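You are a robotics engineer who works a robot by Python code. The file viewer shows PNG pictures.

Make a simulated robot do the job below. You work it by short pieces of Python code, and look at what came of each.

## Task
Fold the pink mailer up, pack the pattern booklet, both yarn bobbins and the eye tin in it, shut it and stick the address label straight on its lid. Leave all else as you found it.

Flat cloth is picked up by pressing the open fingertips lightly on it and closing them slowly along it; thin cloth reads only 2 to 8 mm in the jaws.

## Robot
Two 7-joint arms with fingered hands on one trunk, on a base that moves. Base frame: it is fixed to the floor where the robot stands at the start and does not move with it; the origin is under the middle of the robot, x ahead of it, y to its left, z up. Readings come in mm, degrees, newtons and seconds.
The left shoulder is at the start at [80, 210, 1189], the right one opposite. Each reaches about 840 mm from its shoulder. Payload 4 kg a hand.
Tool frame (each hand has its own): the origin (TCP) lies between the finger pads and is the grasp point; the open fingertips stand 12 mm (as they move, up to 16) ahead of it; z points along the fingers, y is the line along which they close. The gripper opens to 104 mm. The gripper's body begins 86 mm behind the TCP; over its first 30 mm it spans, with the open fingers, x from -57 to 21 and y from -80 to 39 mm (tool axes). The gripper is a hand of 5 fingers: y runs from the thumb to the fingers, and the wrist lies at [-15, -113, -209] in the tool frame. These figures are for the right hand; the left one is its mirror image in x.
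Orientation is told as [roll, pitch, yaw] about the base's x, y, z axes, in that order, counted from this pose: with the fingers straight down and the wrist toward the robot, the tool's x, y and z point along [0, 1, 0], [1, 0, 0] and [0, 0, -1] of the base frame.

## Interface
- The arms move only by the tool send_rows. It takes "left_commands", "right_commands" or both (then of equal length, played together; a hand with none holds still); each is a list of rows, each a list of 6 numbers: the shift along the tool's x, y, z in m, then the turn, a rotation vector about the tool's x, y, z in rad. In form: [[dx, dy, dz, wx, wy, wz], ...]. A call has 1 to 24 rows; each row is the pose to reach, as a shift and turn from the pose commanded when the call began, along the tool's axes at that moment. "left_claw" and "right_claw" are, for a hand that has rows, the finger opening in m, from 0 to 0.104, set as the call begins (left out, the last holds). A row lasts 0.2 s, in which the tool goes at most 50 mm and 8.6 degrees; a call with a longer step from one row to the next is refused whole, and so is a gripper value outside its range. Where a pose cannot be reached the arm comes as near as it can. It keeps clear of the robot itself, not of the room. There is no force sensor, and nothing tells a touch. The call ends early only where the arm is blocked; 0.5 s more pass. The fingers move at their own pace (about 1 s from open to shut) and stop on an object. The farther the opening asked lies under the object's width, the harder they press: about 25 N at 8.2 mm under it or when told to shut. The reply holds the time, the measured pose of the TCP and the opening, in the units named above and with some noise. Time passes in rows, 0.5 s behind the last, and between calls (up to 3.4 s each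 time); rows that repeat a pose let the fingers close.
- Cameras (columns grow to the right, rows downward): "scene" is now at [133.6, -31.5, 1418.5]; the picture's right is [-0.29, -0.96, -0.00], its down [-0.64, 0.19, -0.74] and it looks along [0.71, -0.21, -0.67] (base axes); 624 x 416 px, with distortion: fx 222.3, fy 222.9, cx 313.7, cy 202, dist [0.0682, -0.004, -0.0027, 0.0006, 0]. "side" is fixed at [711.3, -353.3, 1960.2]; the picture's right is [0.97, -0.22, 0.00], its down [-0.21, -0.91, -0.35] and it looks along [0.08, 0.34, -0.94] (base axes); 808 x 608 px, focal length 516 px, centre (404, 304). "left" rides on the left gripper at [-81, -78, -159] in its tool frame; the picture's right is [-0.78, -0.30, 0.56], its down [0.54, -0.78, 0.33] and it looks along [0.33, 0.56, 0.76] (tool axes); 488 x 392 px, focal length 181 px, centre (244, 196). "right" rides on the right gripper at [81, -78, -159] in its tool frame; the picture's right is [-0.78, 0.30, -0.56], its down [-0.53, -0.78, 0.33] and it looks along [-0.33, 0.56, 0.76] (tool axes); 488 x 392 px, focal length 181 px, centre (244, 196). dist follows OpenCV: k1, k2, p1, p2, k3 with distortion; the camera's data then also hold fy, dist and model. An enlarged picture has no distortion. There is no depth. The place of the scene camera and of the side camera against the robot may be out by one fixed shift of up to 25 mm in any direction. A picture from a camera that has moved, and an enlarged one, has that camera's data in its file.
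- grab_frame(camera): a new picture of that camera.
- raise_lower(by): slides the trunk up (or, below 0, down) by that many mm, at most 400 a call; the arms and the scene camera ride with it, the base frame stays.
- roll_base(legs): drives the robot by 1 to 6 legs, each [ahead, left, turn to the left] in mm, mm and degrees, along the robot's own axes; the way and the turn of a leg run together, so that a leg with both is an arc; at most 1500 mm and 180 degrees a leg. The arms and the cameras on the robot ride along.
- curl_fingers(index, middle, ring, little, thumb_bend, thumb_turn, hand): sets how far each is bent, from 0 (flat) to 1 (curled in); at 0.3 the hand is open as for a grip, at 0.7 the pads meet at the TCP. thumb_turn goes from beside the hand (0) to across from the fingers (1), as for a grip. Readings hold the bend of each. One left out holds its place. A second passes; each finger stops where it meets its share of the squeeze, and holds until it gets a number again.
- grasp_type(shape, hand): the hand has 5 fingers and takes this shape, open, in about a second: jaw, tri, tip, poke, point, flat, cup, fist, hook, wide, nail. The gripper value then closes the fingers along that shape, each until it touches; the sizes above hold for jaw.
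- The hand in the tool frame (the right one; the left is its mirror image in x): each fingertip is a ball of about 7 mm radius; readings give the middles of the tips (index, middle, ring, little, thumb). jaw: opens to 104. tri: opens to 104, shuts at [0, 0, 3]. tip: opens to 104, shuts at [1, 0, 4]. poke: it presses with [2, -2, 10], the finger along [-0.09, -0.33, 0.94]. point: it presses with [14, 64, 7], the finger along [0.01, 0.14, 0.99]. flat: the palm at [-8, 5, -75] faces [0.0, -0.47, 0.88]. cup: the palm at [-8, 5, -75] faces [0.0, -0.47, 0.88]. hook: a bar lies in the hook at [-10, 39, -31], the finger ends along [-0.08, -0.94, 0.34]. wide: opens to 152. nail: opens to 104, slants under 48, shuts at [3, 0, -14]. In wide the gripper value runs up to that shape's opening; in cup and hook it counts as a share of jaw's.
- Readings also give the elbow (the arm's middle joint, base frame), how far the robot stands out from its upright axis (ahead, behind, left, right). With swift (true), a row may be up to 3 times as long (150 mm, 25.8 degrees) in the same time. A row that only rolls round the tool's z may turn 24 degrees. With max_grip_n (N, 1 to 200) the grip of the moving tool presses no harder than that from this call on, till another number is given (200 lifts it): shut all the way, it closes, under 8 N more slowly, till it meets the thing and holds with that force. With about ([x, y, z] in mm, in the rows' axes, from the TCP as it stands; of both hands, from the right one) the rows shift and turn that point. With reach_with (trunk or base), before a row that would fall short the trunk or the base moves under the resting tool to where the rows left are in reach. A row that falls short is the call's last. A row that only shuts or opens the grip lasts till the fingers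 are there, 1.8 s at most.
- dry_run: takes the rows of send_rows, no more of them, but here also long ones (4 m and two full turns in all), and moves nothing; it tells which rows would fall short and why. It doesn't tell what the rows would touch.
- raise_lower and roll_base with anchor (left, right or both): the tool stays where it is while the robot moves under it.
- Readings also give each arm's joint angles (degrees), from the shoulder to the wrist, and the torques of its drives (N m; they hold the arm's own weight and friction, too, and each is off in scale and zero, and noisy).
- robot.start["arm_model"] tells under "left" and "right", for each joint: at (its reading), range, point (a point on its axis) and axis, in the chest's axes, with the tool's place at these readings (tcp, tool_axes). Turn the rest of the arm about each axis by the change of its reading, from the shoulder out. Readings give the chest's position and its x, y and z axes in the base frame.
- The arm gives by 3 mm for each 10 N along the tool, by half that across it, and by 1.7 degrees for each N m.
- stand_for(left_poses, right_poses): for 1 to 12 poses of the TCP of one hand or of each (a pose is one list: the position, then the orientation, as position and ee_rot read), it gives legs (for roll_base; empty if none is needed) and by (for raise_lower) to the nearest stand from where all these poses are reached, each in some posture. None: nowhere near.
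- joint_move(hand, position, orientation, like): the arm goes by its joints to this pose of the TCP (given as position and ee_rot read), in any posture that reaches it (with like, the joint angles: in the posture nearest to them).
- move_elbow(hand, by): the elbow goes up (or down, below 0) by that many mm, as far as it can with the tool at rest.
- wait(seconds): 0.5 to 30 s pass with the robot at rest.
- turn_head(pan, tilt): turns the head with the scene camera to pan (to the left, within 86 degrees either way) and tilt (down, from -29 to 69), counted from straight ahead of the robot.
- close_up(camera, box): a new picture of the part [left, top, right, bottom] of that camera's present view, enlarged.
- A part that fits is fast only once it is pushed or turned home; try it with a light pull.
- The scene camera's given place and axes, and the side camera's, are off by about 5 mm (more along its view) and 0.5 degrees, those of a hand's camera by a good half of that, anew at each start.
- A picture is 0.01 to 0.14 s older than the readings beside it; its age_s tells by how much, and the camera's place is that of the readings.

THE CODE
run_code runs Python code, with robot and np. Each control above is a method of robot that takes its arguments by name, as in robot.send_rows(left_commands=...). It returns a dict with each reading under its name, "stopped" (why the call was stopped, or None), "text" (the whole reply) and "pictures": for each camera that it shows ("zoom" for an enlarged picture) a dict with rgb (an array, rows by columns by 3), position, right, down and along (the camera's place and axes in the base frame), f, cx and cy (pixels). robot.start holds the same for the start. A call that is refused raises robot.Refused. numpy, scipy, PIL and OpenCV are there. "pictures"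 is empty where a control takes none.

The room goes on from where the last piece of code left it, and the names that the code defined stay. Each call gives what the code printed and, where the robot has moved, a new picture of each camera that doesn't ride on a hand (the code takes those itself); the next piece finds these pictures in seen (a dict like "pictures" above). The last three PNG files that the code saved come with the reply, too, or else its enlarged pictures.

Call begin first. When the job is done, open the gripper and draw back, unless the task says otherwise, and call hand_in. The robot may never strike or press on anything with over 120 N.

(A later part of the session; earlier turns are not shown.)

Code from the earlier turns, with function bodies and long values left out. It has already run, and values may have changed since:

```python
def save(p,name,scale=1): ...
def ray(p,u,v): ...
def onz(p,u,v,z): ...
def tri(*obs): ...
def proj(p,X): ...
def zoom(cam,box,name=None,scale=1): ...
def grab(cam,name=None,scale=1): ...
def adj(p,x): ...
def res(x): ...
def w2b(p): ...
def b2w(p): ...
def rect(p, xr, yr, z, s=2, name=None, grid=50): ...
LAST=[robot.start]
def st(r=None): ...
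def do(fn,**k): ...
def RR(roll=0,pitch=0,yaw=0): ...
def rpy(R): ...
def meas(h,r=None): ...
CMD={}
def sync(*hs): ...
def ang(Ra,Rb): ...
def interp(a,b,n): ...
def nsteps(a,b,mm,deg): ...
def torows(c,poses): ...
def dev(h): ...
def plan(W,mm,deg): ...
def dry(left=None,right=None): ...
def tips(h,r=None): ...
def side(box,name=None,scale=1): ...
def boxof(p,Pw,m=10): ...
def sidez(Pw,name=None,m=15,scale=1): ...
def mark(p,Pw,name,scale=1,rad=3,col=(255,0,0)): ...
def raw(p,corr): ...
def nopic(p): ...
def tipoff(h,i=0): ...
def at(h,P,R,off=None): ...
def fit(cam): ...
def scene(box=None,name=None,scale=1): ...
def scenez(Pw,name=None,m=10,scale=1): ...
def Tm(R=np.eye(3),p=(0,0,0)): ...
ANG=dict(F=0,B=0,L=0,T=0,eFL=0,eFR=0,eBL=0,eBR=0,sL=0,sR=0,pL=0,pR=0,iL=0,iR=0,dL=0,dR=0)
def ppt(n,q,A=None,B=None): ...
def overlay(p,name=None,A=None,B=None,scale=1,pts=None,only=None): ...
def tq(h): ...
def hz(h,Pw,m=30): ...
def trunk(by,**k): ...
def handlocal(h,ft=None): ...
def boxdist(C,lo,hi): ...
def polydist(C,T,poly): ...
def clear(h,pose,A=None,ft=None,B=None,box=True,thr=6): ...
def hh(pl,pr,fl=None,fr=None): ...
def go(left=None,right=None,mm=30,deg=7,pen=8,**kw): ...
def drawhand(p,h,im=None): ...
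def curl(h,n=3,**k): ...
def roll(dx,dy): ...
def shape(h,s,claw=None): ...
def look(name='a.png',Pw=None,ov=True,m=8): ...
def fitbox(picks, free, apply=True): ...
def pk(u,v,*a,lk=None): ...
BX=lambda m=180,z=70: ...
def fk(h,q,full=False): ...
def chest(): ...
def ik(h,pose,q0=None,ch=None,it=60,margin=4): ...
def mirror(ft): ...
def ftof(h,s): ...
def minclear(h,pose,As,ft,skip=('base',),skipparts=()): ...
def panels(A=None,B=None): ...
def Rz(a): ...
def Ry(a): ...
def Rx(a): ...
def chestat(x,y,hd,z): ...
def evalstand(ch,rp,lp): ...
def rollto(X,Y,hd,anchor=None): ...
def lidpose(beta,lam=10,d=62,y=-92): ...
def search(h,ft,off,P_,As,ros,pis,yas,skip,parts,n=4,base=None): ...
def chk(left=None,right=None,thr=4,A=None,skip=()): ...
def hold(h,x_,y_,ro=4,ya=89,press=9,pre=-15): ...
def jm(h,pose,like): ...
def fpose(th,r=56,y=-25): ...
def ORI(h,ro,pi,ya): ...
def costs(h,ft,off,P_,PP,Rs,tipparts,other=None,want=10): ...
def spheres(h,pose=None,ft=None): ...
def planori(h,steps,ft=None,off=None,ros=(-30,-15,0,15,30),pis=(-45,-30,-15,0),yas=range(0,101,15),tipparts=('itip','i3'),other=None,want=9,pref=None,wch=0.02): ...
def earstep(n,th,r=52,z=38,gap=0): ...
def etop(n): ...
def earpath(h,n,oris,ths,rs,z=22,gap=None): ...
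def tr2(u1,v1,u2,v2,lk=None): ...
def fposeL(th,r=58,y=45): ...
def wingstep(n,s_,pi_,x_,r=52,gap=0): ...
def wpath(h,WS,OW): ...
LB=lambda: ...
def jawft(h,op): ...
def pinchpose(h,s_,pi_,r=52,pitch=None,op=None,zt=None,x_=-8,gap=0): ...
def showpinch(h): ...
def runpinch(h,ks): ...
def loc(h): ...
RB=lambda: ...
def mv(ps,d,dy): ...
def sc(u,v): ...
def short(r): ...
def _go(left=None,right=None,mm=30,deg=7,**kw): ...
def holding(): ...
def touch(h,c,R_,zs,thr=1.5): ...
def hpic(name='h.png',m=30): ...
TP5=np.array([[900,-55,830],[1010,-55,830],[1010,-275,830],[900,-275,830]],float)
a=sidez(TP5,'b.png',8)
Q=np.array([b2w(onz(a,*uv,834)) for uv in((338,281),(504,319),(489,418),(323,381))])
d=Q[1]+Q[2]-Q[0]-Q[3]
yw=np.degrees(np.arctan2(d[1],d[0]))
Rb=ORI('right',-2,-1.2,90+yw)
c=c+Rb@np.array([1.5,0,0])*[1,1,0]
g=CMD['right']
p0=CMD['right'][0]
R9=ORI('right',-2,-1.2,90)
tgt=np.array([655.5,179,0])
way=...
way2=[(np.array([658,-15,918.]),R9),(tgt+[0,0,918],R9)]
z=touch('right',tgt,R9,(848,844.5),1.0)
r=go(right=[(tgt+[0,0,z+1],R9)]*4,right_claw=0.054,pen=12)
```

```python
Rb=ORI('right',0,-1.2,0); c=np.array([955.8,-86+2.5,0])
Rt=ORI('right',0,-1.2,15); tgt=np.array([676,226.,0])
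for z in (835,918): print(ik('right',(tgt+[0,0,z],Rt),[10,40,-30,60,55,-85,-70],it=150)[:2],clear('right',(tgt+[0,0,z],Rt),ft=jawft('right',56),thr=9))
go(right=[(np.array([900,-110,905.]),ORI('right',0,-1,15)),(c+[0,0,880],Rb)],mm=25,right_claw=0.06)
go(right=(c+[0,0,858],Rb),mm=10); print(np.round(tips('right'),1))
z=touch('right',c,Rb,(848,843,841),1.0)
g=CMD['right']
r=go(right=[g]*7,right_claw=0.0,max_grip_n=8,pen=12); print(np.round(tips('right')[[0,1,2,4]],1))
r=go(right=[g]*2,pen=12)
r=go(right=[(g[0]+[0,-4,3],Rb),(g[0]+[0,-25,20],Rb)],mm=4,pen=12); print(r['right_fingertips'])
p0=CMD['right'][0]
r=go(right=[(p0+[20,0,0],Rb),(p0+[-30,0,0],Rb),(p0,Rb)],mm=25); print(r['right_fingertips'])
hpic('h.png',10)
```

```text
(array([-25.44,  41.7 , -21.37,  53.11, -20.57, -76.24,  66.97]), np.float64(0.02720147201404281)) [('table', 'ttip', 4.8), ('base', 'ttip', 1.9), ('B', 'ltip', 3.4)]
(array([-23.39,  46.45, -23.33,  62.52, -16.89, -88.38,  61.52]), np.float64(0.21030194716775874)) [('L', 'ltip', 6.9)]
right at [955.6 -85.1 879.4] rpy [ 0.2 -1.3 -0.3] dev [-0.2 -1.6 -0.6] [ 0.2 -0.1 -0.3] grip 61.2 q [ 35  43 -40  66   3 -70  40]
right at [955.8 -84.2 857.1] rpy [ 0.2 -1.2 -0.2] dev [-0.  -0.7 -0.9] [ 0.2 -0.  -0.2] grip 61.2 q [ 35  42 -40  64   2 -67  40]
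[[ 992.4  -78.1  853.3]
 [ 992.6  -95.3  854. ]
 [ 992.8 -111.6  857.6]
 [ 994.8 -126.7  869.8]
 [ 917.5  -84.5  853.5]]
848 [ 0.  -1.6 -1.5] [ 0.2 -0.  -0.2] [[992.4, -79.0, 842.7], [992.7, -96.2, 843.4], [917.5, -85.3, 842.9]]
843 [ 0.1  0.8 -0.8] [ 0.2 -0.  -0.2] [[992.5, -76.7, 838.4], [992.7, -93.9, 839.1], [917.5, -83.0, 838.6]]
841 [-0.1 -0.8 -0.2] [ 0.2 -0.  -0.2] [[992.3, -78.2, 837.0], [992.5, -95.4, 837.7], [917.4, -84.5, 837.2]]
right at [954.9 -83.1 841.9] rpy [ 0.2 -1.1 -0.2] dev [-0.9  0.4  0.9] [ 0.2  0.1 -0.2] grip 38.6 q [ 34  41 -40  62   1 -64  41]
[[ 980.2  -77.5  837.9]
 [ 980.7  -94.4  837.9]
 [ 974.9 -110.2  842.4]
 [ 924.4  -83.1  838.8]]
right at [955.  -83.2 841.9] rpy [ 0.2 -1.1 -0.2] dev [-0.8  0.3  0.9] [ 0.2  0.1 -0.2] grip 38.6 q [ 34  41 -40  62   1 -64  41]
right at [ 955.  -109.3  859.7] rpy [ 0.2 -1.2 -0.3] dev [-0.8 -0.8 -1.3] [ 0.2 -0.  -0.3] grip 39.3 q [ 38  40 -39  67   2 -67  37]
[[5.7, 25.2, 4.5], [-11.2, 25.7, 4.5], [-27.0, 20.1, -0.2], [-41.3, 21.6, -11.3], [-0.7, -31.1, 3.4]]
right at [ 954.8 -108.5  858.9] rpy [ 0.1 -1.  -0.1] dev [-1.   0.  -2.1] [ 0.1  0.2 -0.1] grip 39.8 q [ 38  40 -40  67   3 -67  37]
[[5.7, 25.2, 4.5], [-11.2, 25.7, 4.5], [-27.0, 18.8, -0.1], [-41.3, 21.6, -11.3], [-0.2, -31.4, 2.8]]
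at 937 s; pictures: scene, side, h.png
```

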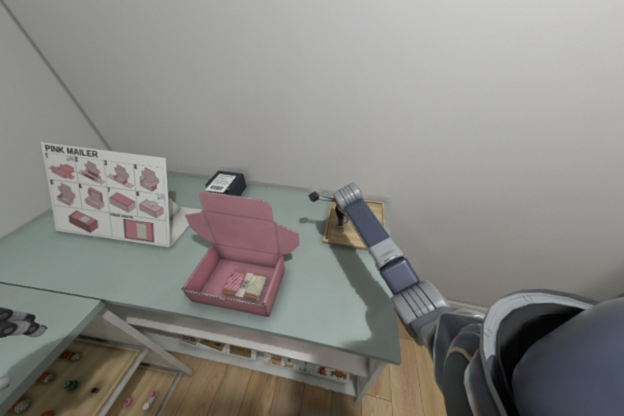

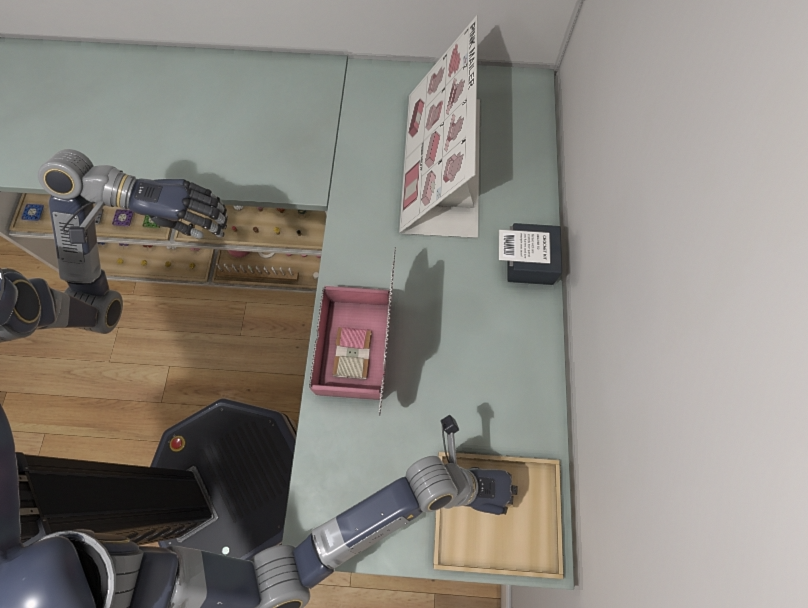

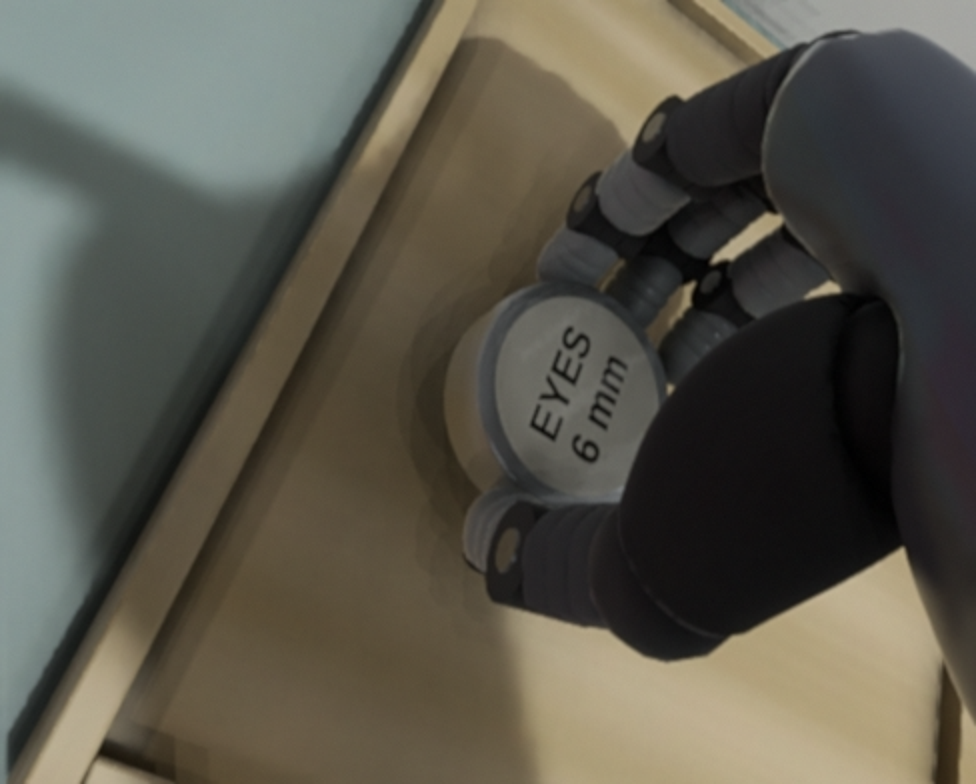

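```python
Rt=ORI('right',0,-1.2,12); tgt=np.array([675,229.,0]); Rm=ORI('right',0,-1.2,45)
way=[(np.array([860,-130,868.]),ORI('right',0,-1.2,25)),(np.array([740,-110,862.]),Rm),(np.array([668,-55,862.]),Rm),(np.array([660,-15,862.]),Rm)]
way2=[(np.array([660,-15,920.]),Rm),(np.array([660,150,920.]),ORI('right',0,-1.2,25)),(tgt+[0,0,918],Rt)]
chk(right=way+way2); print(clear('right',(tgt+[0,0,836],Rt),thr=9))
r=go(right=way,mm=18); print(holding()); assert holding()>50
r=go(right=way2,mm=18); print(holding()); assert holding()>50
go(right=(tgt+[0,0,862],Rt),mm=15)
hpic('h.png',20); look('a.png',BX(60,60))
```

```text
chk {} hands ('itip', 'wrist', 114.9)
[('table', 'itip', 5.5), ('base', 'itip', 2.6)]
right at [659.6 -13.9 862.6] rpy [ 0.2 -1.2 44.8] dev [-0.4  1.1  0.6] [ 0.1  0.1 -0.2] grip 39.8 q [ 60  -7 -63 114  -2 -72  -8]
57.2
right at [676.3 231.2 917.2] rpy [ 0.3 -1.1 11.7] dev [ 1.3  2.2 -0.8] [ 0.3  0.2 -0.3] grip 39.8 q [-14  54 -49  60   1 -91  76]
57.2
right at [676.2 232.4 862.3] rpy [ 0.2 -1.2 12. ] dev [1.2 3.4 0.3] [0.2 0.  0. ] grip 39.8 q [-15  51 -50  54  -1 -83  79]
at 948 s; pictures: scene, side, h.png, a.png
```

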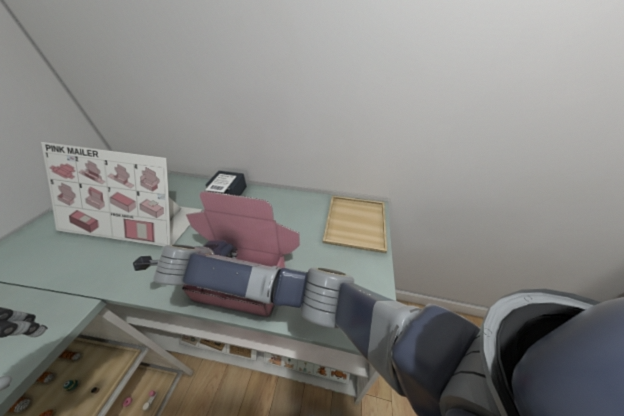

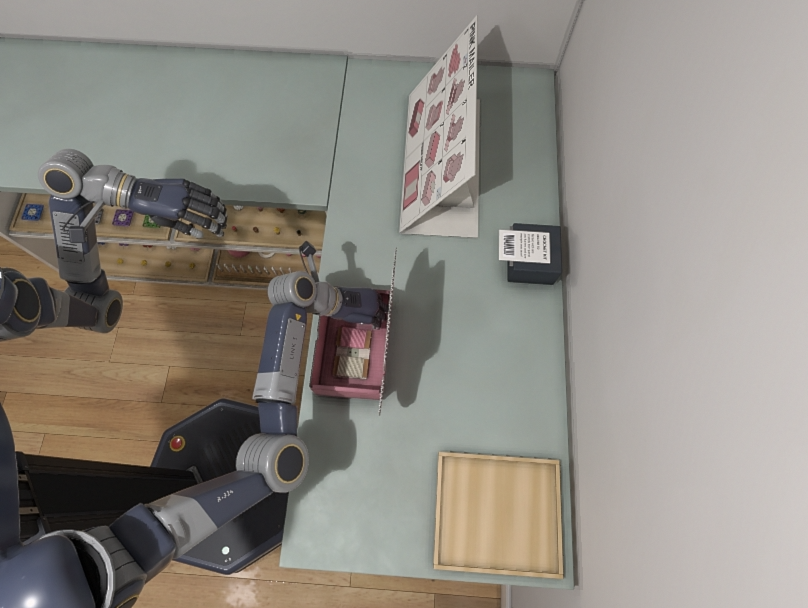

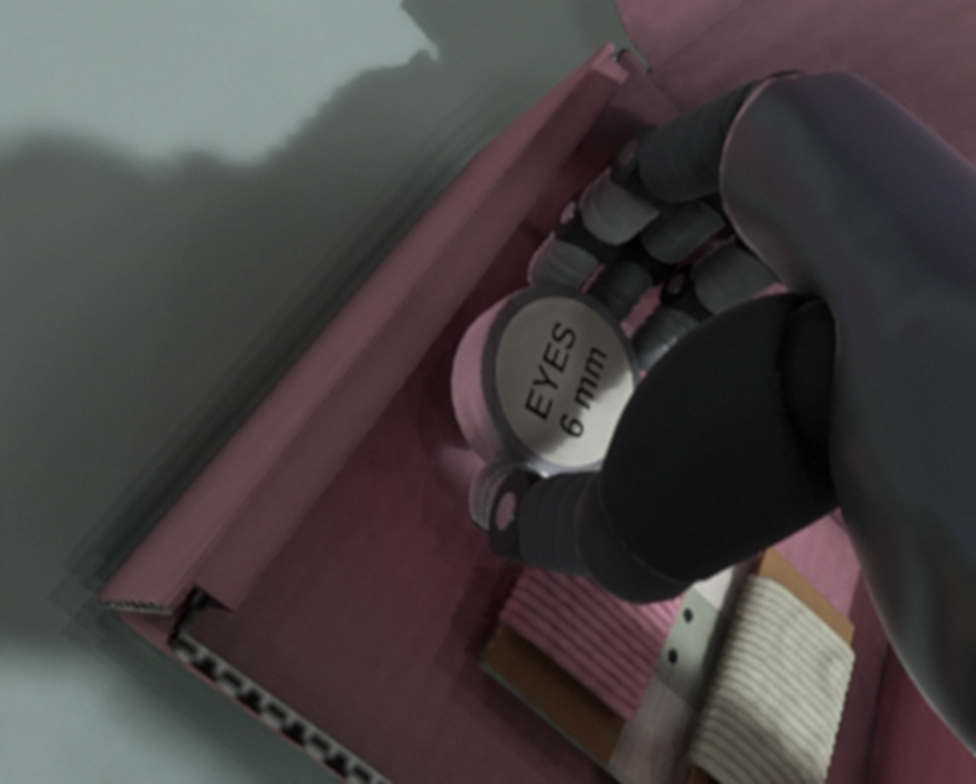

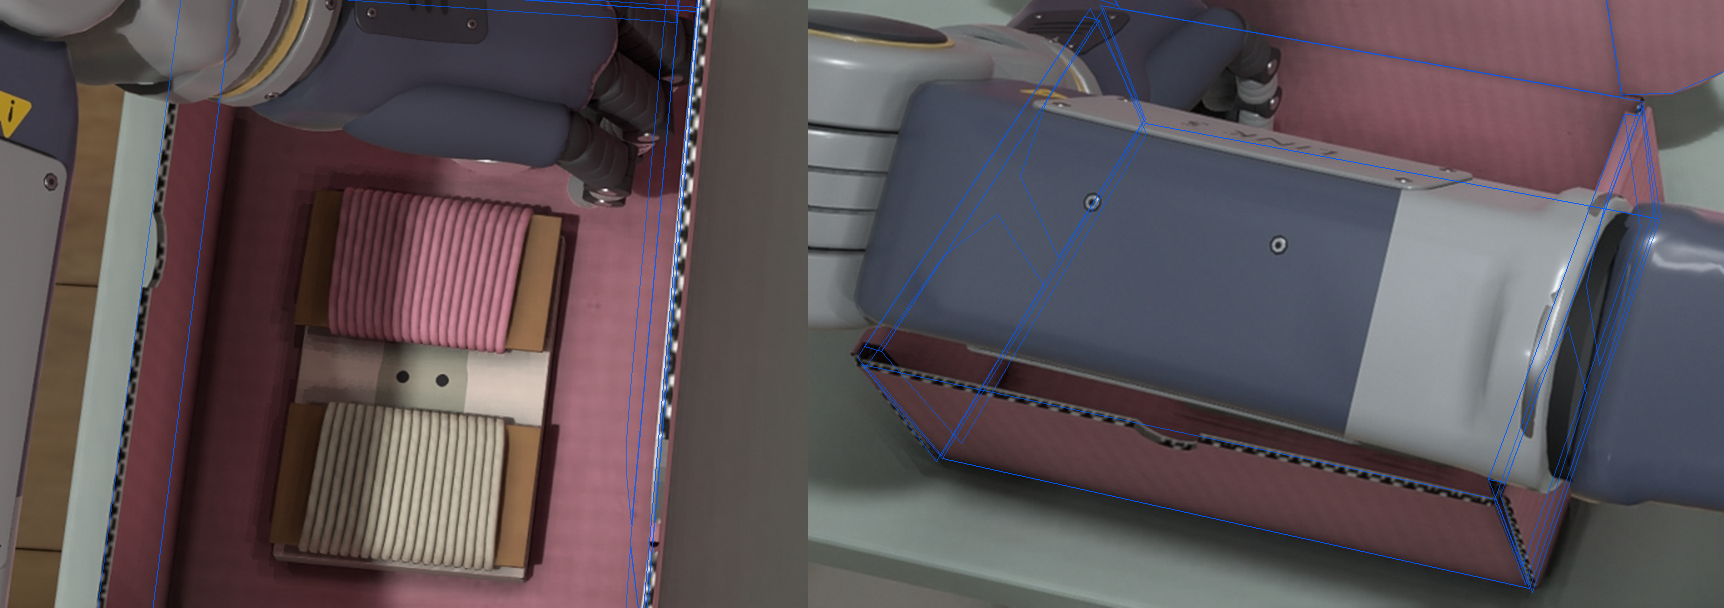

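```python
tgt=np.array([670,227.,0])
go(right=(tgt+[0,0,852],Rt),mm=6)
z=touch('right',tgt,Rt,(843,839,836.5),1.0)
r=go(right=[(tgt+[0,0,z+1],Rt)]*4,right_claw=0.054,pen=12)
go(right=[(tgt+[-2,0,860],Rt),(tgt+[-8,-5,925],Rt),(np.array([640,100,940.]),ORI('right',0,-5,30)),(np.array([640,-30,970.]),ORI('right',0,-10,40))],mm=20,pen=12)
look('a.png',BX(60,60))
```

```text
right at [670.8 227.6 850.9] rpy [ 0.  -1.2 11.7] dev [ 0.8  0.6 -1.1] [-0.   0.  -0.3] grip 39.8 q [-15  50 -52  54  -1 -83  81]
843 [1.  2.1 0.3] [-0.   0.1 -0.3] [[694.6, 239.8, 839.3], [698.6, 223.4, 839.3], [640.0, 221.5, 839.9]]
839 [ 0.9  3.1 -0.7] [-0.   0.1 -0.3] [[694.5, 240.8, 834.3], [698.5, 224.4, 834.3], [639.9, 222.6, 834.9]]
836.5 [ 1.4  1.4 -1.4] [-0.   0.1 -0.3] [[695.0, 239.1, 831.1], [698.9, 222.6, 831.1], [640.3, 220.8, 831.7]]
right at [671.3 228.2 835.1] rpy [ 0.  -1.1 11.7] dev [ 1.3  1.2 -2.4] [-0.   0.1 -0.3] grip 53.9 q [-15  49 -52  52  -1 -80  82]
right at [640.6 -29.2 970.7] rpy [ -0.  -10.1  39.6] dev [0.6 0.8 0.7] [ 0.1 -0.1 -0.4] grip 53.9 q [ 66  -9 -75 133 -10 -83  -1]
at 957 s; pictures: scene, side, a.png
```

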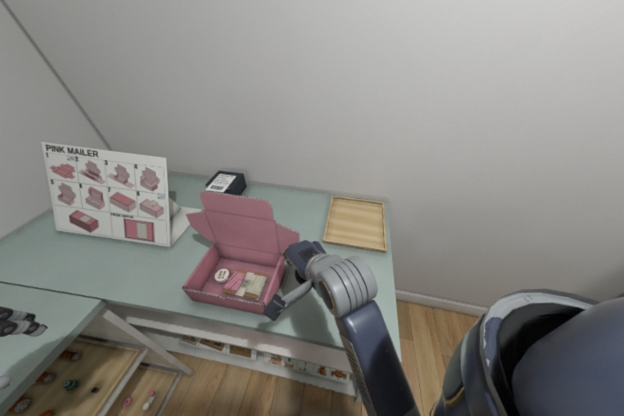

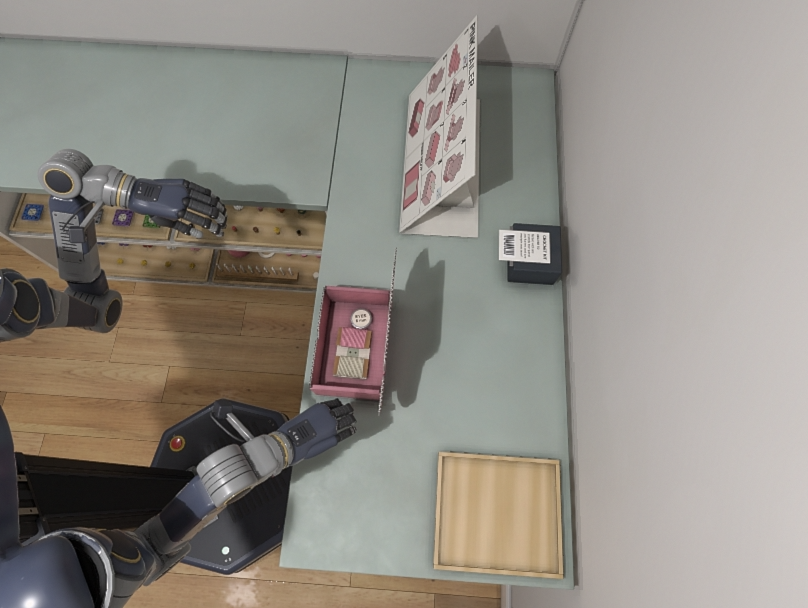

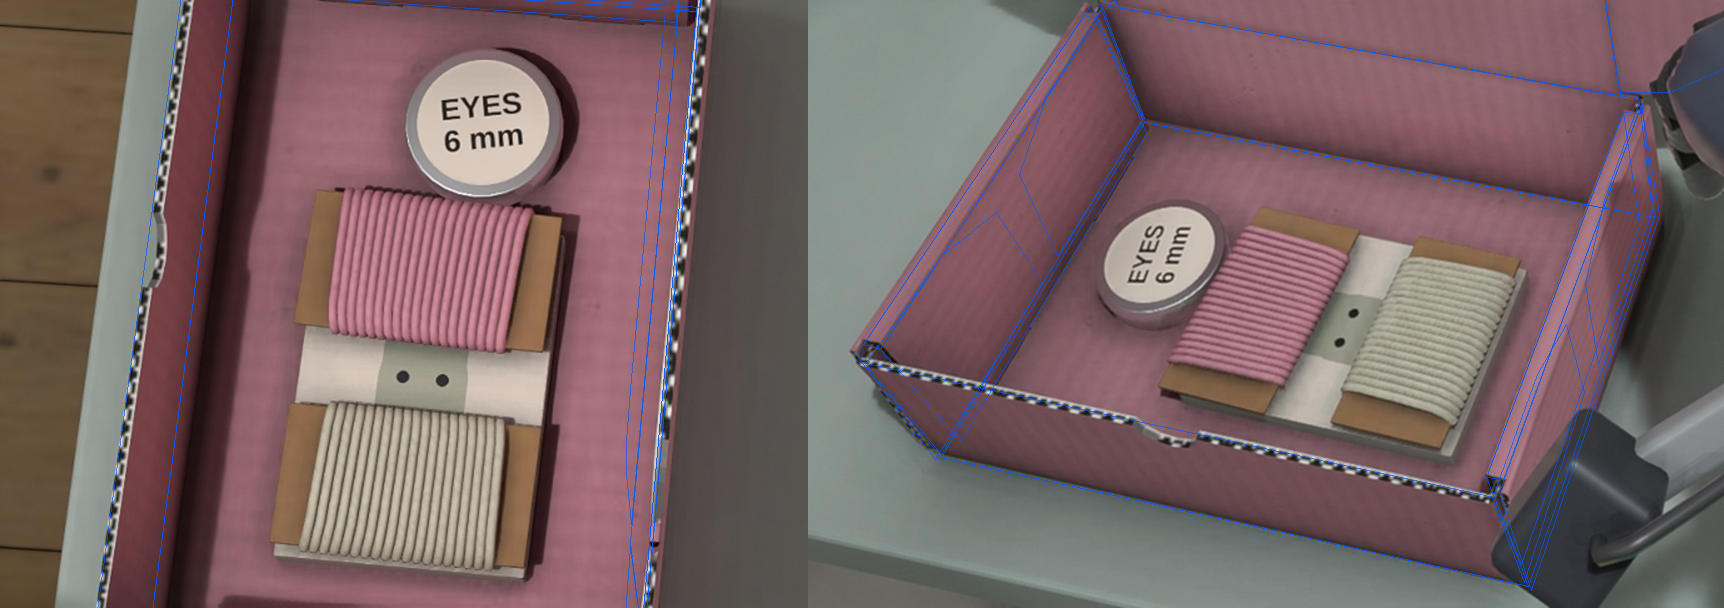

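```python
go(right=(np.array([690,-90,1020.]),ORI('right',0,-20,55)),mm=25)
rollto(110,-150,0); do('wait',seconds=0.5); sync()
rollto(130,159,0); do('wait',seconds=0.5); sync()
do('turn_head',pan=0,tilt=45); st()
look('a.png')
b=scenez(np.array([[740,455,830],[740,880,830],[890,455,1085],[890,880,1085]],float),'c.png',2,2)
```

```text
right at [ 688.6  -89.6 1019.9] rpy [ -0.1 -19.9  55.1] dev [-1.4  0.4 -0.1] [-0.1 -0.   0.1] grip 53.9 q [ 79   6 -54 135  39 -88 -25]
base [ 108.39 -148.29    0.  ] -0.3999999999999986 None [array([ 0.4,  1.8, -1.7]), array([ 4. ,  1.3, -0.3])]
base [131.61 157.14   0.  ] 0.0 None [array([-2.4, -1.1,  0.6]), array([-2.4, -0.6,  0. ])]
left W [ 523.9  416.1 1087. ] rot [-0.2, -30.1, -56.7] grip 45.3 q [70.6, 24.0, -24.5, 121.8, 80.5, -99.4, -36.2]
right W [ 541.6  -66.4 1019.9] rot [0.0, -20.0, 2.3] grip 53.9 q [78.7, 5.7, -53.7, 134.4, 38.9, -87.8, -25.4]
base [171.9, 111.8, -17.0] W [131.7  157.17] chest z 1244.0 stopped None t 966.3
at 966 s; pictures: scene, side, a.png, c.png
```

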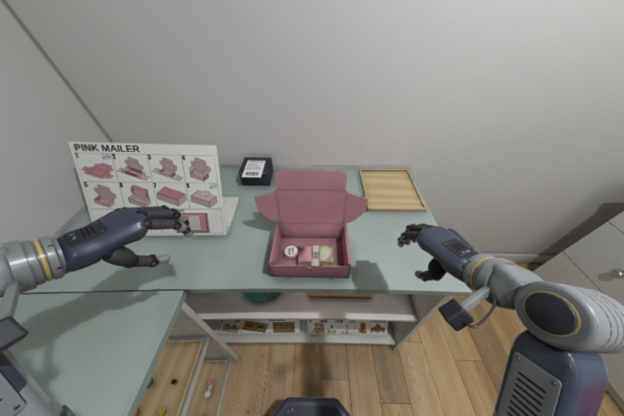

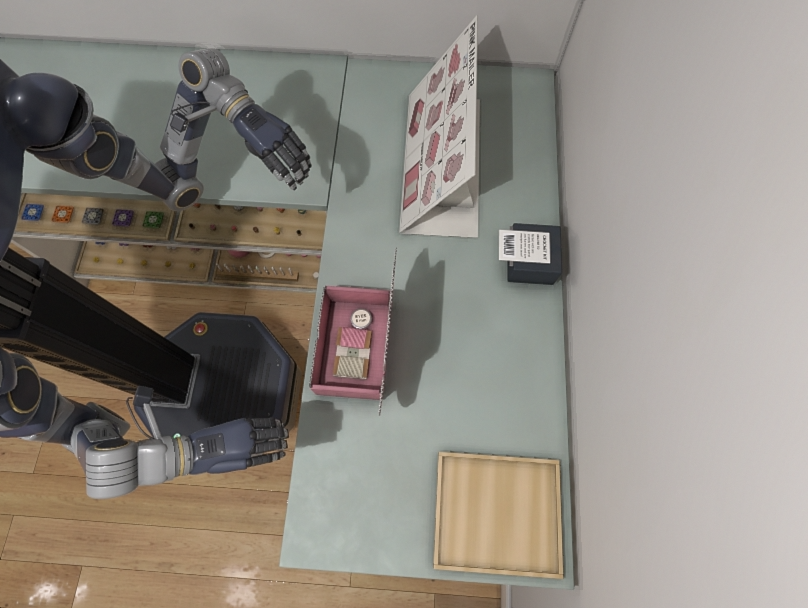

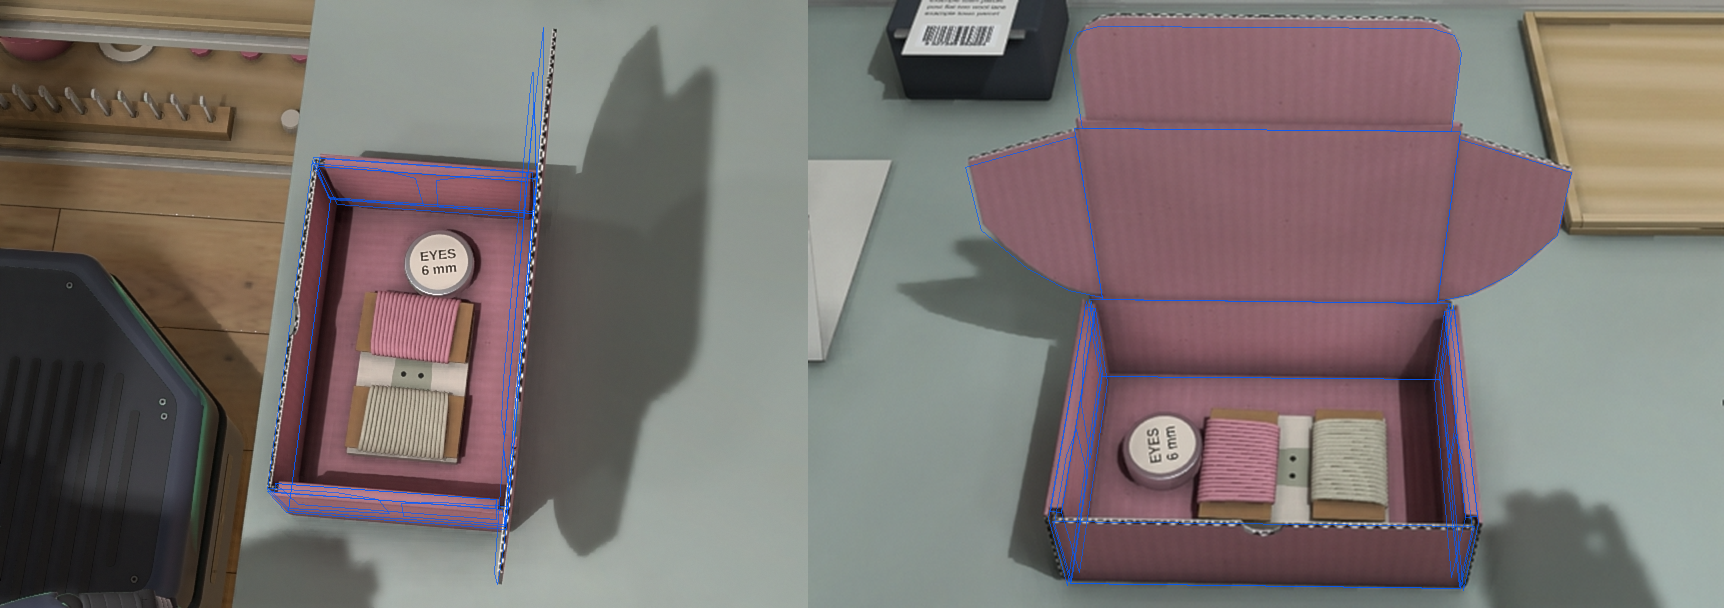

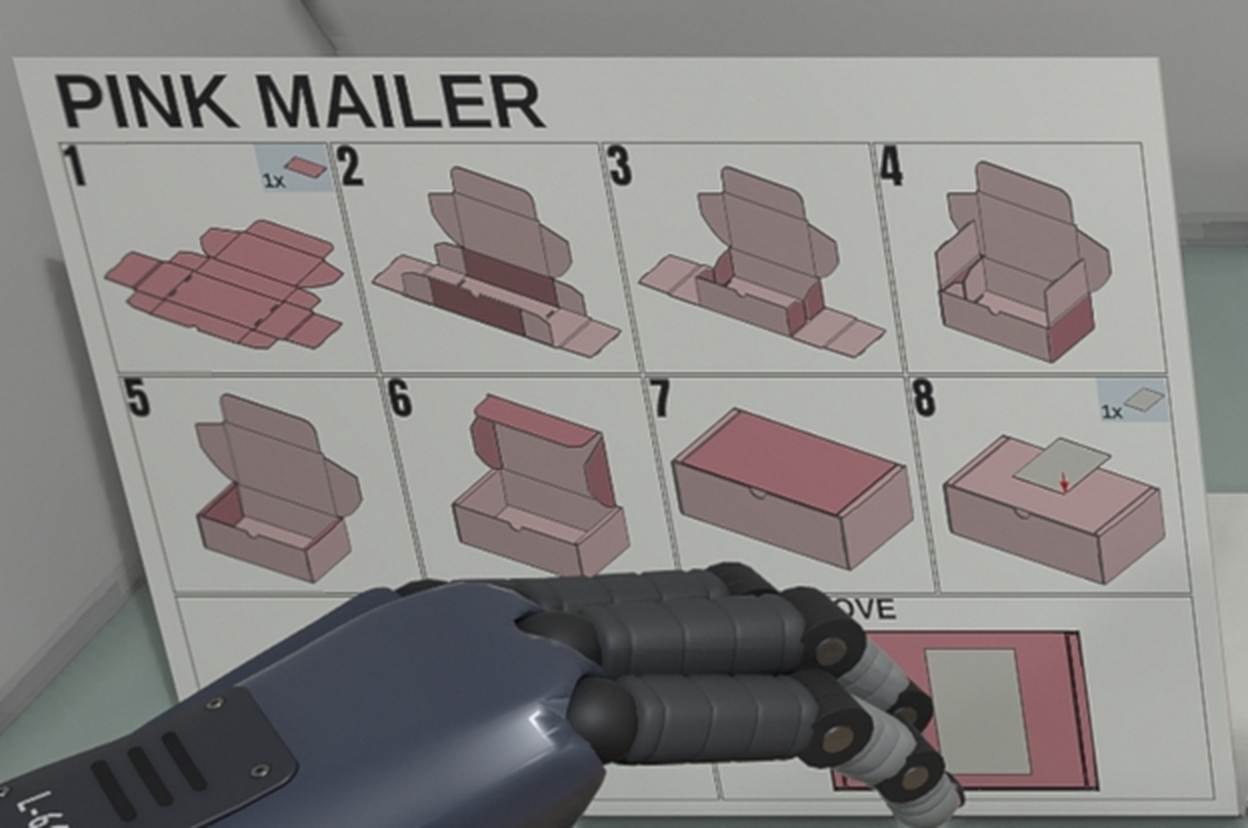

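```python
fitbox([pk(555,30,'dL',(111,63.5)),pk(318,158,'F',(-72.5,110.5)),pk(272,489,'F',(-72.5,-110.5)),pk(1077,123,'L',(140,102.5)),pk(1461,125,'L',(140,-102.5)),pk(1270,15,'T',(67,-80),(67,80)),pk(967,160,'dL',(111,63.5)),pk(1571,170,'dR',(111,-63.5)),pk(1050,519,'F',(-72.5,110.5)),pk(1478,525,'F',(-72.5,-110.5)),pk(1270,301,'L',(0,-100),(0,100)),pk(1270,378,'B',(0,-100),(0,100))],['x','y','yaw','F','B','L','T'])
shape('left','point'); curl('left',index=0.06)
```

```text
{'x': 659.6, 'y': 159.3, 'yaw': -0.4, 'F': 90.2, 'B': 85.5, 'L': 1.8, 'T': -2.6} res mm [-1.4 -0.7 -0.7  1.5 -1.5 -0.1 -0.2 -1.2 -0.3  0.4 -0.   0.8  0.1  0.3 -1.   0.9 -1.4 -2.5 -0.3 -0.3  0.2]
left [[-12.9, 58.5, 2.8], [10.4, -7.5, -57.1], [25.0, -10.6, -61.5], [36.0, -9.8, -67.5], [-18.2, 30.9, -27.1]] [0.29, 1.0, 1.0, 1.0, 0.99, 0.87]
left [[-9.3, 75.8, -6.0], [10.4, -7.5, -57.1], [25.0, -10.6, -61.5], [36.0, -9.8, -67.5], [-18.2, 30.9, -27.1]] [0.17, 1.0, 1.0, 1.0, 0.99, 0.87]
at 973 s; pictures: scene, side
```

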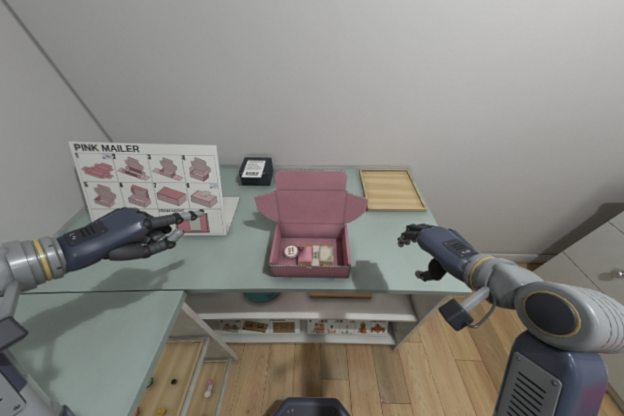

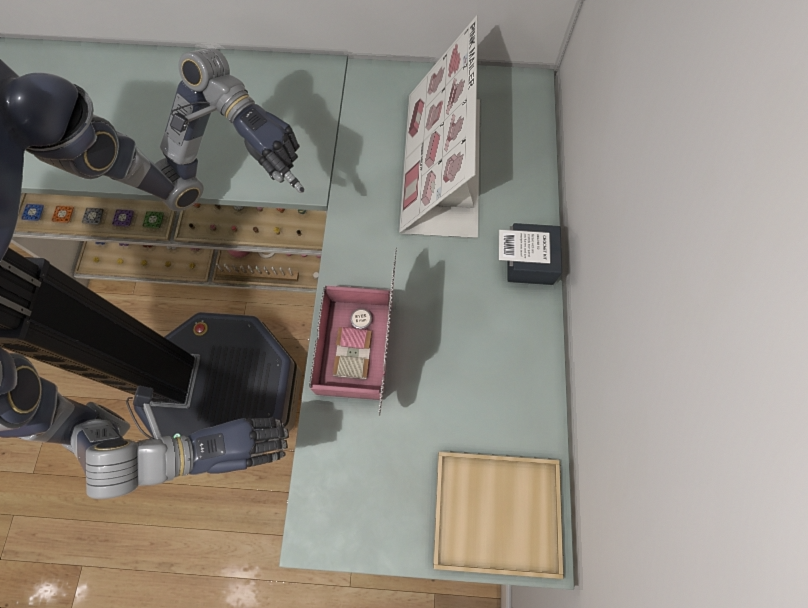

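```python
curl('left',index=0.0)
ftL=LAST[0]['left_fingertips']; ftR=jawft('right',56)
def AA(**k): A_=dict(ANG);A_.update(k);return A_
Ls=11
TS=[(2,0,12),(6,5,0),(Ls,15,0),(Ls,35,0),(Ls,55,0),(Ls,75,0),(Ls,92,0),(Ls,106,0)]
def tuckpose(L_,T_,gap,pi,y_=22,r=50):
    A_=AA(L=L_,T=T_); return at('right',ppt('T',(r,y_,-8.2-gap),A_),ORI('right',0,pi,0),[-2.5,35,4.2]),A_
PIT=[-15,-15,-18,-22,-28,-32,-36,-40]
ch=(np.array([131.7,157.2,1340]),Rz(0))
q=None
for s,pi in zip(TS,PIT):
    ps,A_=tuckpose(*s,pi); q,e,_,el=ik('right',ps,q if q is not None else [30,20,-20,100,30,-100,0],ch,it=120); print(s,np.round(ps[0]),clear('right',ps,A_,ftR,thr=6),round(e),np.round(q).astype(int))
res=[]
for ro in (45,60,75,90):
  for pi in (-40,-30,-20,-10,0):
    for ya in (-10,0,10,20):
      sp=at('left',ppt('L',(113,30,8.2),AA(L=Ls)),ORI('left',ro,pi,ya),ftL[0]); m=99;mh=99
      for s,p_ in list(zip(TS,PIT))[2:]:
        ps,A_=tuckpose(*s,p_); cl=[c for c in clear('left',sp,A_,ftL,thr=20) if not(c[0]=='L')]; m=min([m]+[c[2] for c in cl]); mh=min(mh,hh(sp,ps,ftL,ftR)[2])
      res.append((min(m,mh),m,mh,ro,pi,ya))
for r_ in sorted(res,reverse=True)[:10]:
    sp=at('left',ppt('L',(113,30,8.2),AA(L=Ls)),ORI('left',*r_[3:]),ftL[0]); q,e,_,el=ik('left',sp,None,ch,it=120); print(r_,round(e),np.round(q).astype(int),np.round(el))
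```

```text
left [[-10.0, 77.0, -6.7], [10.4, -7.5, -57.1], [25.0, -10.6, -61.5], [36.0, -9.8, -67.5], [-18.2, 30.9, -27.1]] [0.16, 1.0, 1.0, 1.0, 0.99, 0.87]
(2, 0, 12) [ 731.  183. 1078.] [('T', 'i2', 2.3)] 0 [ -9  42 -36  81 -11 -78  44]
(6, 5, 0) [ 701.  183. 1079.] [('T', 'i2', -4.7)] 0 [-10  38 -35  88 -14 -81  43]
(11, 15, 0) [ 676.  183. 1075.] [('T', 'i2', -1.9)] 0 [-11  32 -35  94 -21 -81  44]
(11, 35, 0) [ 660.  184. 1066.] [('T', 'itip', -0.1)] 0 [-12  26 -35  97 -28 -77  46]
(11, 55, 0) [ 649.  184. 1051.] [('T', 'itip', -0.0)] 0 [-13  18 -36  98 -38 -69  51]
(11, 75, 0) [ 641.  184. 1033.] [('T', 'itip', 0.1)] 0 [-13  12 -36  97 -47 -63  57]
(11, 92, 0) [ 640.  184. 1016.] [('T', 'mtip', 0.1)] 0 [-14   9 -36  94 -56 -57  64]
(11, 106, 0) [ 643.  184. 1002.] [('T', 'mtip', 0.0)] 0 [-15   7 -35  90 -65 -53  73]
(15.3, 15.3, 28.8, 75, -40, 10) 1 [ 17  31 -33  23 138 -78 -85] [ 342.  419. 1075.]
(14.5, 14.5, 27.7, 90, -30, 10) 13 [  4  39  40   9  76 -93 -73] [ 386.  367. 1097.]
(13.2, 13.2, 24.9, 75, -40, 0) 0 [ 23  22 -39  38 144 -65 -88] [ 294.  418. 1056.]
(11.7, 11.7, 23.1, 90, -30, 0) 0 [ 15  26 -33  27 146 -76 -75] [ 321.  410. 1064.]
(9.3, 9.3, 22.6, 75, -30, 10) 0 [ 26  24 -36  41 127 -68 -67] [ 302.  425. 1060.]
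(7.8, 7.8, 28.1, 75, -30, 20) 0 [ 18  35 -31  23 125 -82 -68] [ 357.  427. 1085.]
(7.4, 7.4, 28.7, 60, -40, 20) 1 [ 24  28 -35  37 124 -71 -80] [ 322.  432. 1068.]
(5.4, 5.4, 22.1, 90, -20, 10) 1 [ 20  28 -33  31 132 -77 -55] [ 323.  422. 1067.]
(5.3, 5.3, 28.1, 90, -20, 20) 1 [  7  42  36   6  69 -95 -59] [ 400.  380. 1108.]
(4.9, 4.9, 18.0, 75, -30, 0) 0 [ 33  16 -43  52 131 -56 -70] [ 260.  416. 1048.]
at 975 s; pictures: scene, side
```

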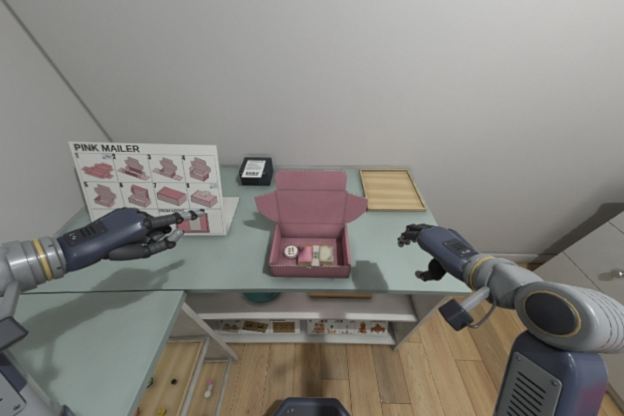

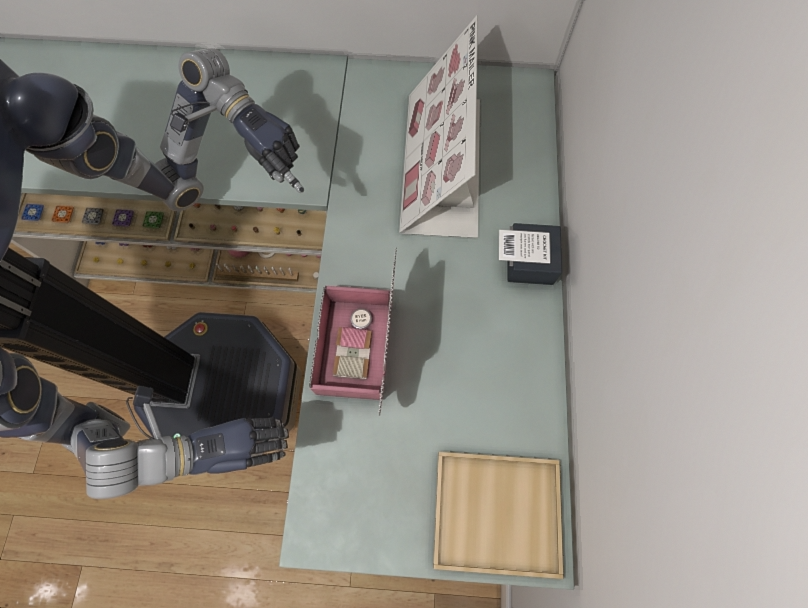

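```python
go(left=[CMD['left']],max_grip_n=200,quiet=True); go(right=[CMD['right']]*3,max_grip_n=200,right_claw=0.056,quiet=True)
curl('left',index=0.04)
ftL=LAST[0]['left_fingertips']
for ch in ((np.array([131.7,157.2,1244]),Rz(0)),(np.array([150,157.2,1270]),Rz(0))):
  for o in ((75,-30,10),(75,-35,10),(80,-30,5),(85,-25,10)):
    sp=at('left',ppt('L',(113,30,8.2),AA(L=Ls)),ORI('left',*o),ftL[0]); ps,A_=tuckpose(*TS[-1],PIT[-1]); q,e,_,el=ik('left',sp,None,ch,it=120)
    print(o,clear('left',sp,A_,ftL,thr=20),hh(sp,ps,ftL,ftR),round(e),np.round(q).astype(int),np.round(el))
  q=None
  for s,pi in zip(TS,PIT):
    ps,A_=tuckpose(*s,pi); q,e,_,el=ik('right',ps,q if q is not None else [30,20,-20,100,30,-100,0],ch,it=120); print(s,round(e),np.round(q).astype(int),np.round(el))
```

```text
left [[-11.0, 92.5, -20.7], [10.4, -7.5, -57.1], [25.0, -10.6, -61.5], [36.0, -9.8, -67.5], [-18.2, 30.9, -27.1]] [0.01, 1.0, 1.0, 1.0, 0.99, 0.87]
(75, -30, 10) [('L', 'itip', 0.1), ('T', 'i1', 14.1)] ('t2', 'ttip', 20.1) 0 [ 34  17 -38  67 114 -62 -47] [263. 418. 952.]
(75, -35, 10) [('L', 'itip', 0.1), ('T', 'itip', 15.6), ('sL', 'palm', 19.0), ('pL', 'ltip', 17.6), ('iL', 'ltip', 17.6)] ('t2', 'ttip', 22.8) 0 [ 32  19 -38  61 120 -63 -57] [273. 421. 955.]
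(80, -30, 5) [('F', 'cuff', 19.6), ('L', 'itip', 0.1), ('T', 'i2', 15.2), ('sL', 'palm', 15.2), ('pL', 'palm', 15.2), ('iL', 'palm', 18.4)] ('t2', 'ttip', 15.2) 0 [ 33  15 -39  66 119 -59 -50] [254. 413. 950.]
(85, -25, 10) [('L', 'itip', 0.1), ('T', 'ttip', 12.6), ('sL', 'palm', 15.2), ('pL', 'palm', 15.2), ('iL', 'palm', 18.0)] ('t2', 'ttip', 20.9) 0 [ 31  19 -36  62 119 -66 -42] [272. 419. 955.]
(2, 0, 12) 0 [ -9  55 -36  84  -4 -90  41] [ 444.  -28. 1058.]
(6, 5, 0) 0 [-10  52 -35  90  -6 -95  41] [ 433.  -24. 1045.]
(11, 15, 0) 0 [-11  46 -35  97 -12 -96  41] [ 414.  -23. 1026.]
(11, 35, 0) 0 [-12  40 -36 102 -19 -93  42] [ 390.  -26. 1006.]
(11, 55, 0) 0 [-12  32 -39 105 -29 -86  44] [354. -34. 982.]
(11, 75, 0) 0 [-12  25 -39 106 -36 -79  47] [322. -40. 966.]
(11, 92, 0) 0 [-13  19 -39 105 -44 -72  51] [293. -46. 956.]
(11, 106, 0) 0 [-13  14 -39 103 -52 -65  56] [270. -51. 950.]
(75, -30, 10) [('L', 'itip', 0.1), ('T', 'i1', 14.1)] ('t2', 'ttip', 20.1) 0 [ 37  14 -41  65 114 -64 -52] [266. 413. 975.]
(75, -35, 10) [('L', 'itip', 0.1), ('T', 'itip', 15.6), ('sL', 'palm', 19.0), ('pL', 'ltip', 17.6), ('iL', 'ltip', 17.6)] ('t2', 'ttip', 22.8) 0 [ 35  16 -41  60 121 -65 -61] [278. 418. 978.]
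(80, -30, 5) [('F', 'cuff', 19.6), ('L', 'itip', 0.1), ('T', 'i2', 15.2), ('sL', 'palm', 15.2), ('pL', 'palm', 15.2), ('iL', 'palm', 18.4)] ('t2', 'ttip', 15.2) 0 [ 38  12 -43  64 121 -61 -55] [258. 409. 974.]
(85, -25, 10) [('L', 'itip', 0.1), ('T', 'ttip', 12.6), ('sL', 'palm', 15.2), ('pL', 'palm', 15.2), ('iL', 'palm', 18.0)] ('t2', 'ttip', 20.9) 0 [ 34  16 -39  60 120 -68 -46] [277. 416. 977.]
(2, 0, 12) 0 [ -9  49 -36  88  -7 -90  42] [ 443.  -32. 1062.]
(6, 5, 0) 0 [-10  46 -35  94 -10 -94  42] [ 430.  -27. 1050.]
(11, 15, 0) 0 [-12  40 -36 100 -16 -94  42] [ 408.  -27. 1032.]
(11, 35, 0) 0 [-12  34 -37 104 -23 -91  43] [ 382.  -30. 1013.]
(11, 55, 0) 0 [-13  26 -40 107 -33 -84  46] [343. -39. 993.]
(11, 75, 0) 0 [-13  19 -40 107 -41 -76  49] [310. -46. 981.]
(11, 92, 0) 0 [-13  13 -40 105 -49 -69  54] [282. -53. 975.]
(11, 106, 0) 0 [-13   9 -39 102 -57 -62  60] [261. -57. 972.]
at 978 s; pictures: scene, side
```

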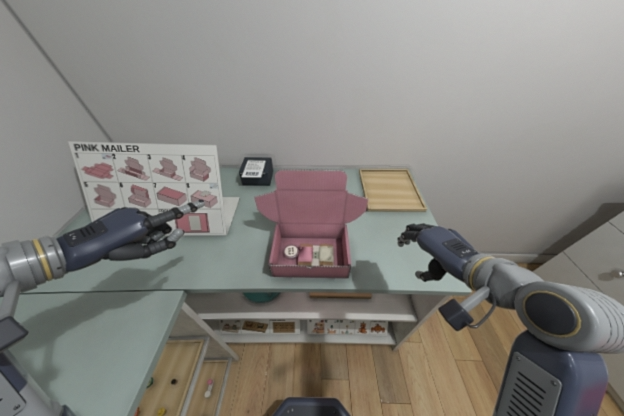

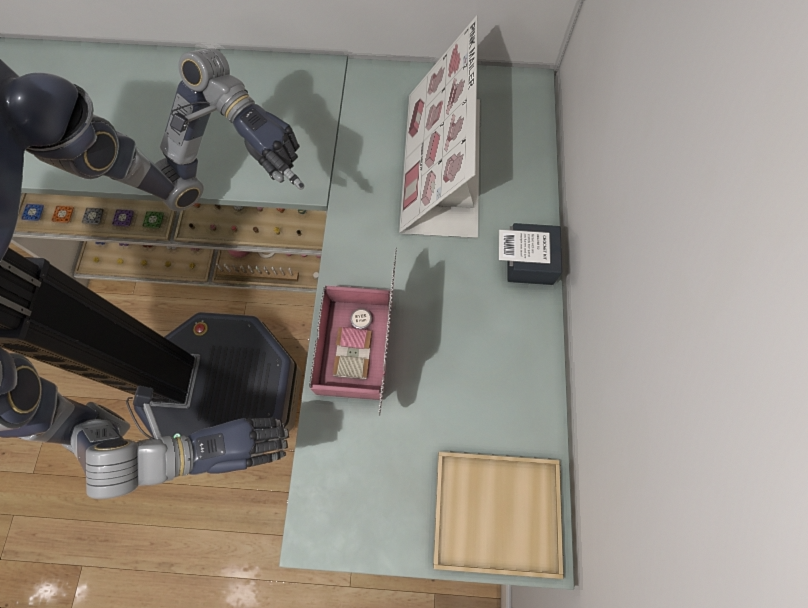

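```python
RS=ORI('left',75,-30,10)
sp=at('left',ppt('L',(114,30,8.2),AA(L=Ls)),RS,ftL[0])
wayL=[(sp[0]+[-110,110,45],ORI('left',45,-30,25)),(sp[0]+[-45,25,10],RS),sp]
chk(left=wayL); dry(left=wayL)
go(left=wayL[:2],mm=25); go(left=sp,mm=10); print(tips('left')[0],ppt('L',(114,30,8.2),AA(L=Ls)))
PIT=[-12,-12,-15,-20,-25,-28,-30,-32]
ps0,_=tuckpose(*TS[0],PIT[0])
wayR=[(np.array([600,20,1130.]),ORI('right',0,-25,10)),(ps0[0]+[-40,0,60],ORI('right',0,-20,0)),(ps0[0]+[3,0,50],ps0[1]),(ps0[0]+[3,0,0],ps0[1])]
chk(right=wayR); dry(right=wayR)
go(right=wayR[:3],mm=25); go(right=wayR[3],mm=12)
LID=lambda: np.array([[640,-20,890],[760,-20,1110],[640,340,1110],[760,340,890]],float)
look('a.png',LID())
```

```text
chk {} hands ('ttip', 'itip', 256.4)
every row is in reach
left fingertips at the last pose, as now bent (base frame): [[742.0, -28.0, 1006.0], [688.0, 45.0, 946.0], [695.0, 51.0, 934.0], [704.0, 55.0, 925.0], [692.0, 2.0, 982.0]]
left at [598.6 209.8 955. ] rpy [-75. -30. -10.] dev [ 1.4  0.3 -0.8] [ 0. -0. -0.] grip 48.2 q [ 46   8 -38  78 104 -70 -41]
left at [643.3 184.4 946. ] rpy [-74.8 -30.  -10. ] dev [ 1.  -0.1  0.2] [ 0.2 -0.   0.1] grip 48.2 q [ 37  17 -42  68 114 -61 -47]
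[ 717.24  188.75 1006.14] [ 716.26  188.89 1005.92]
chk {('right', 'T'): (3.1, 'i2', 30, 31)} hands ('itip', 'ttip', 50.6)
every row is in reach
right fingertips at the last pose, as now bent (base frame): [[790.0, -42.0, 1083.0], [785.0, -58.0, 1083.0], [780.0, -73.0, 1087.0], [775.0, -88.0, 1099.0], [722.0, -28.0, 1069.0]]
right at [ 732.5  187.7 1128.7] rpy [  0.1 -11.9   0.1] dev [-1.1  4.7 -0.6] [0.1 0.1 0.1] grip 55.3 q [ -4  70 -46  80  14 -97  48]
right at [ 731.7  185.5 1080.2] rpy [  0.1 -12.1   0. ] dev [-1.9  2.5  0.9] [ 0.1 -0.1  0. ] grip 55.3 q [ -1  64 -50  82  11 -92  51]
at 988 s; pictures: scene, side, a.png
```

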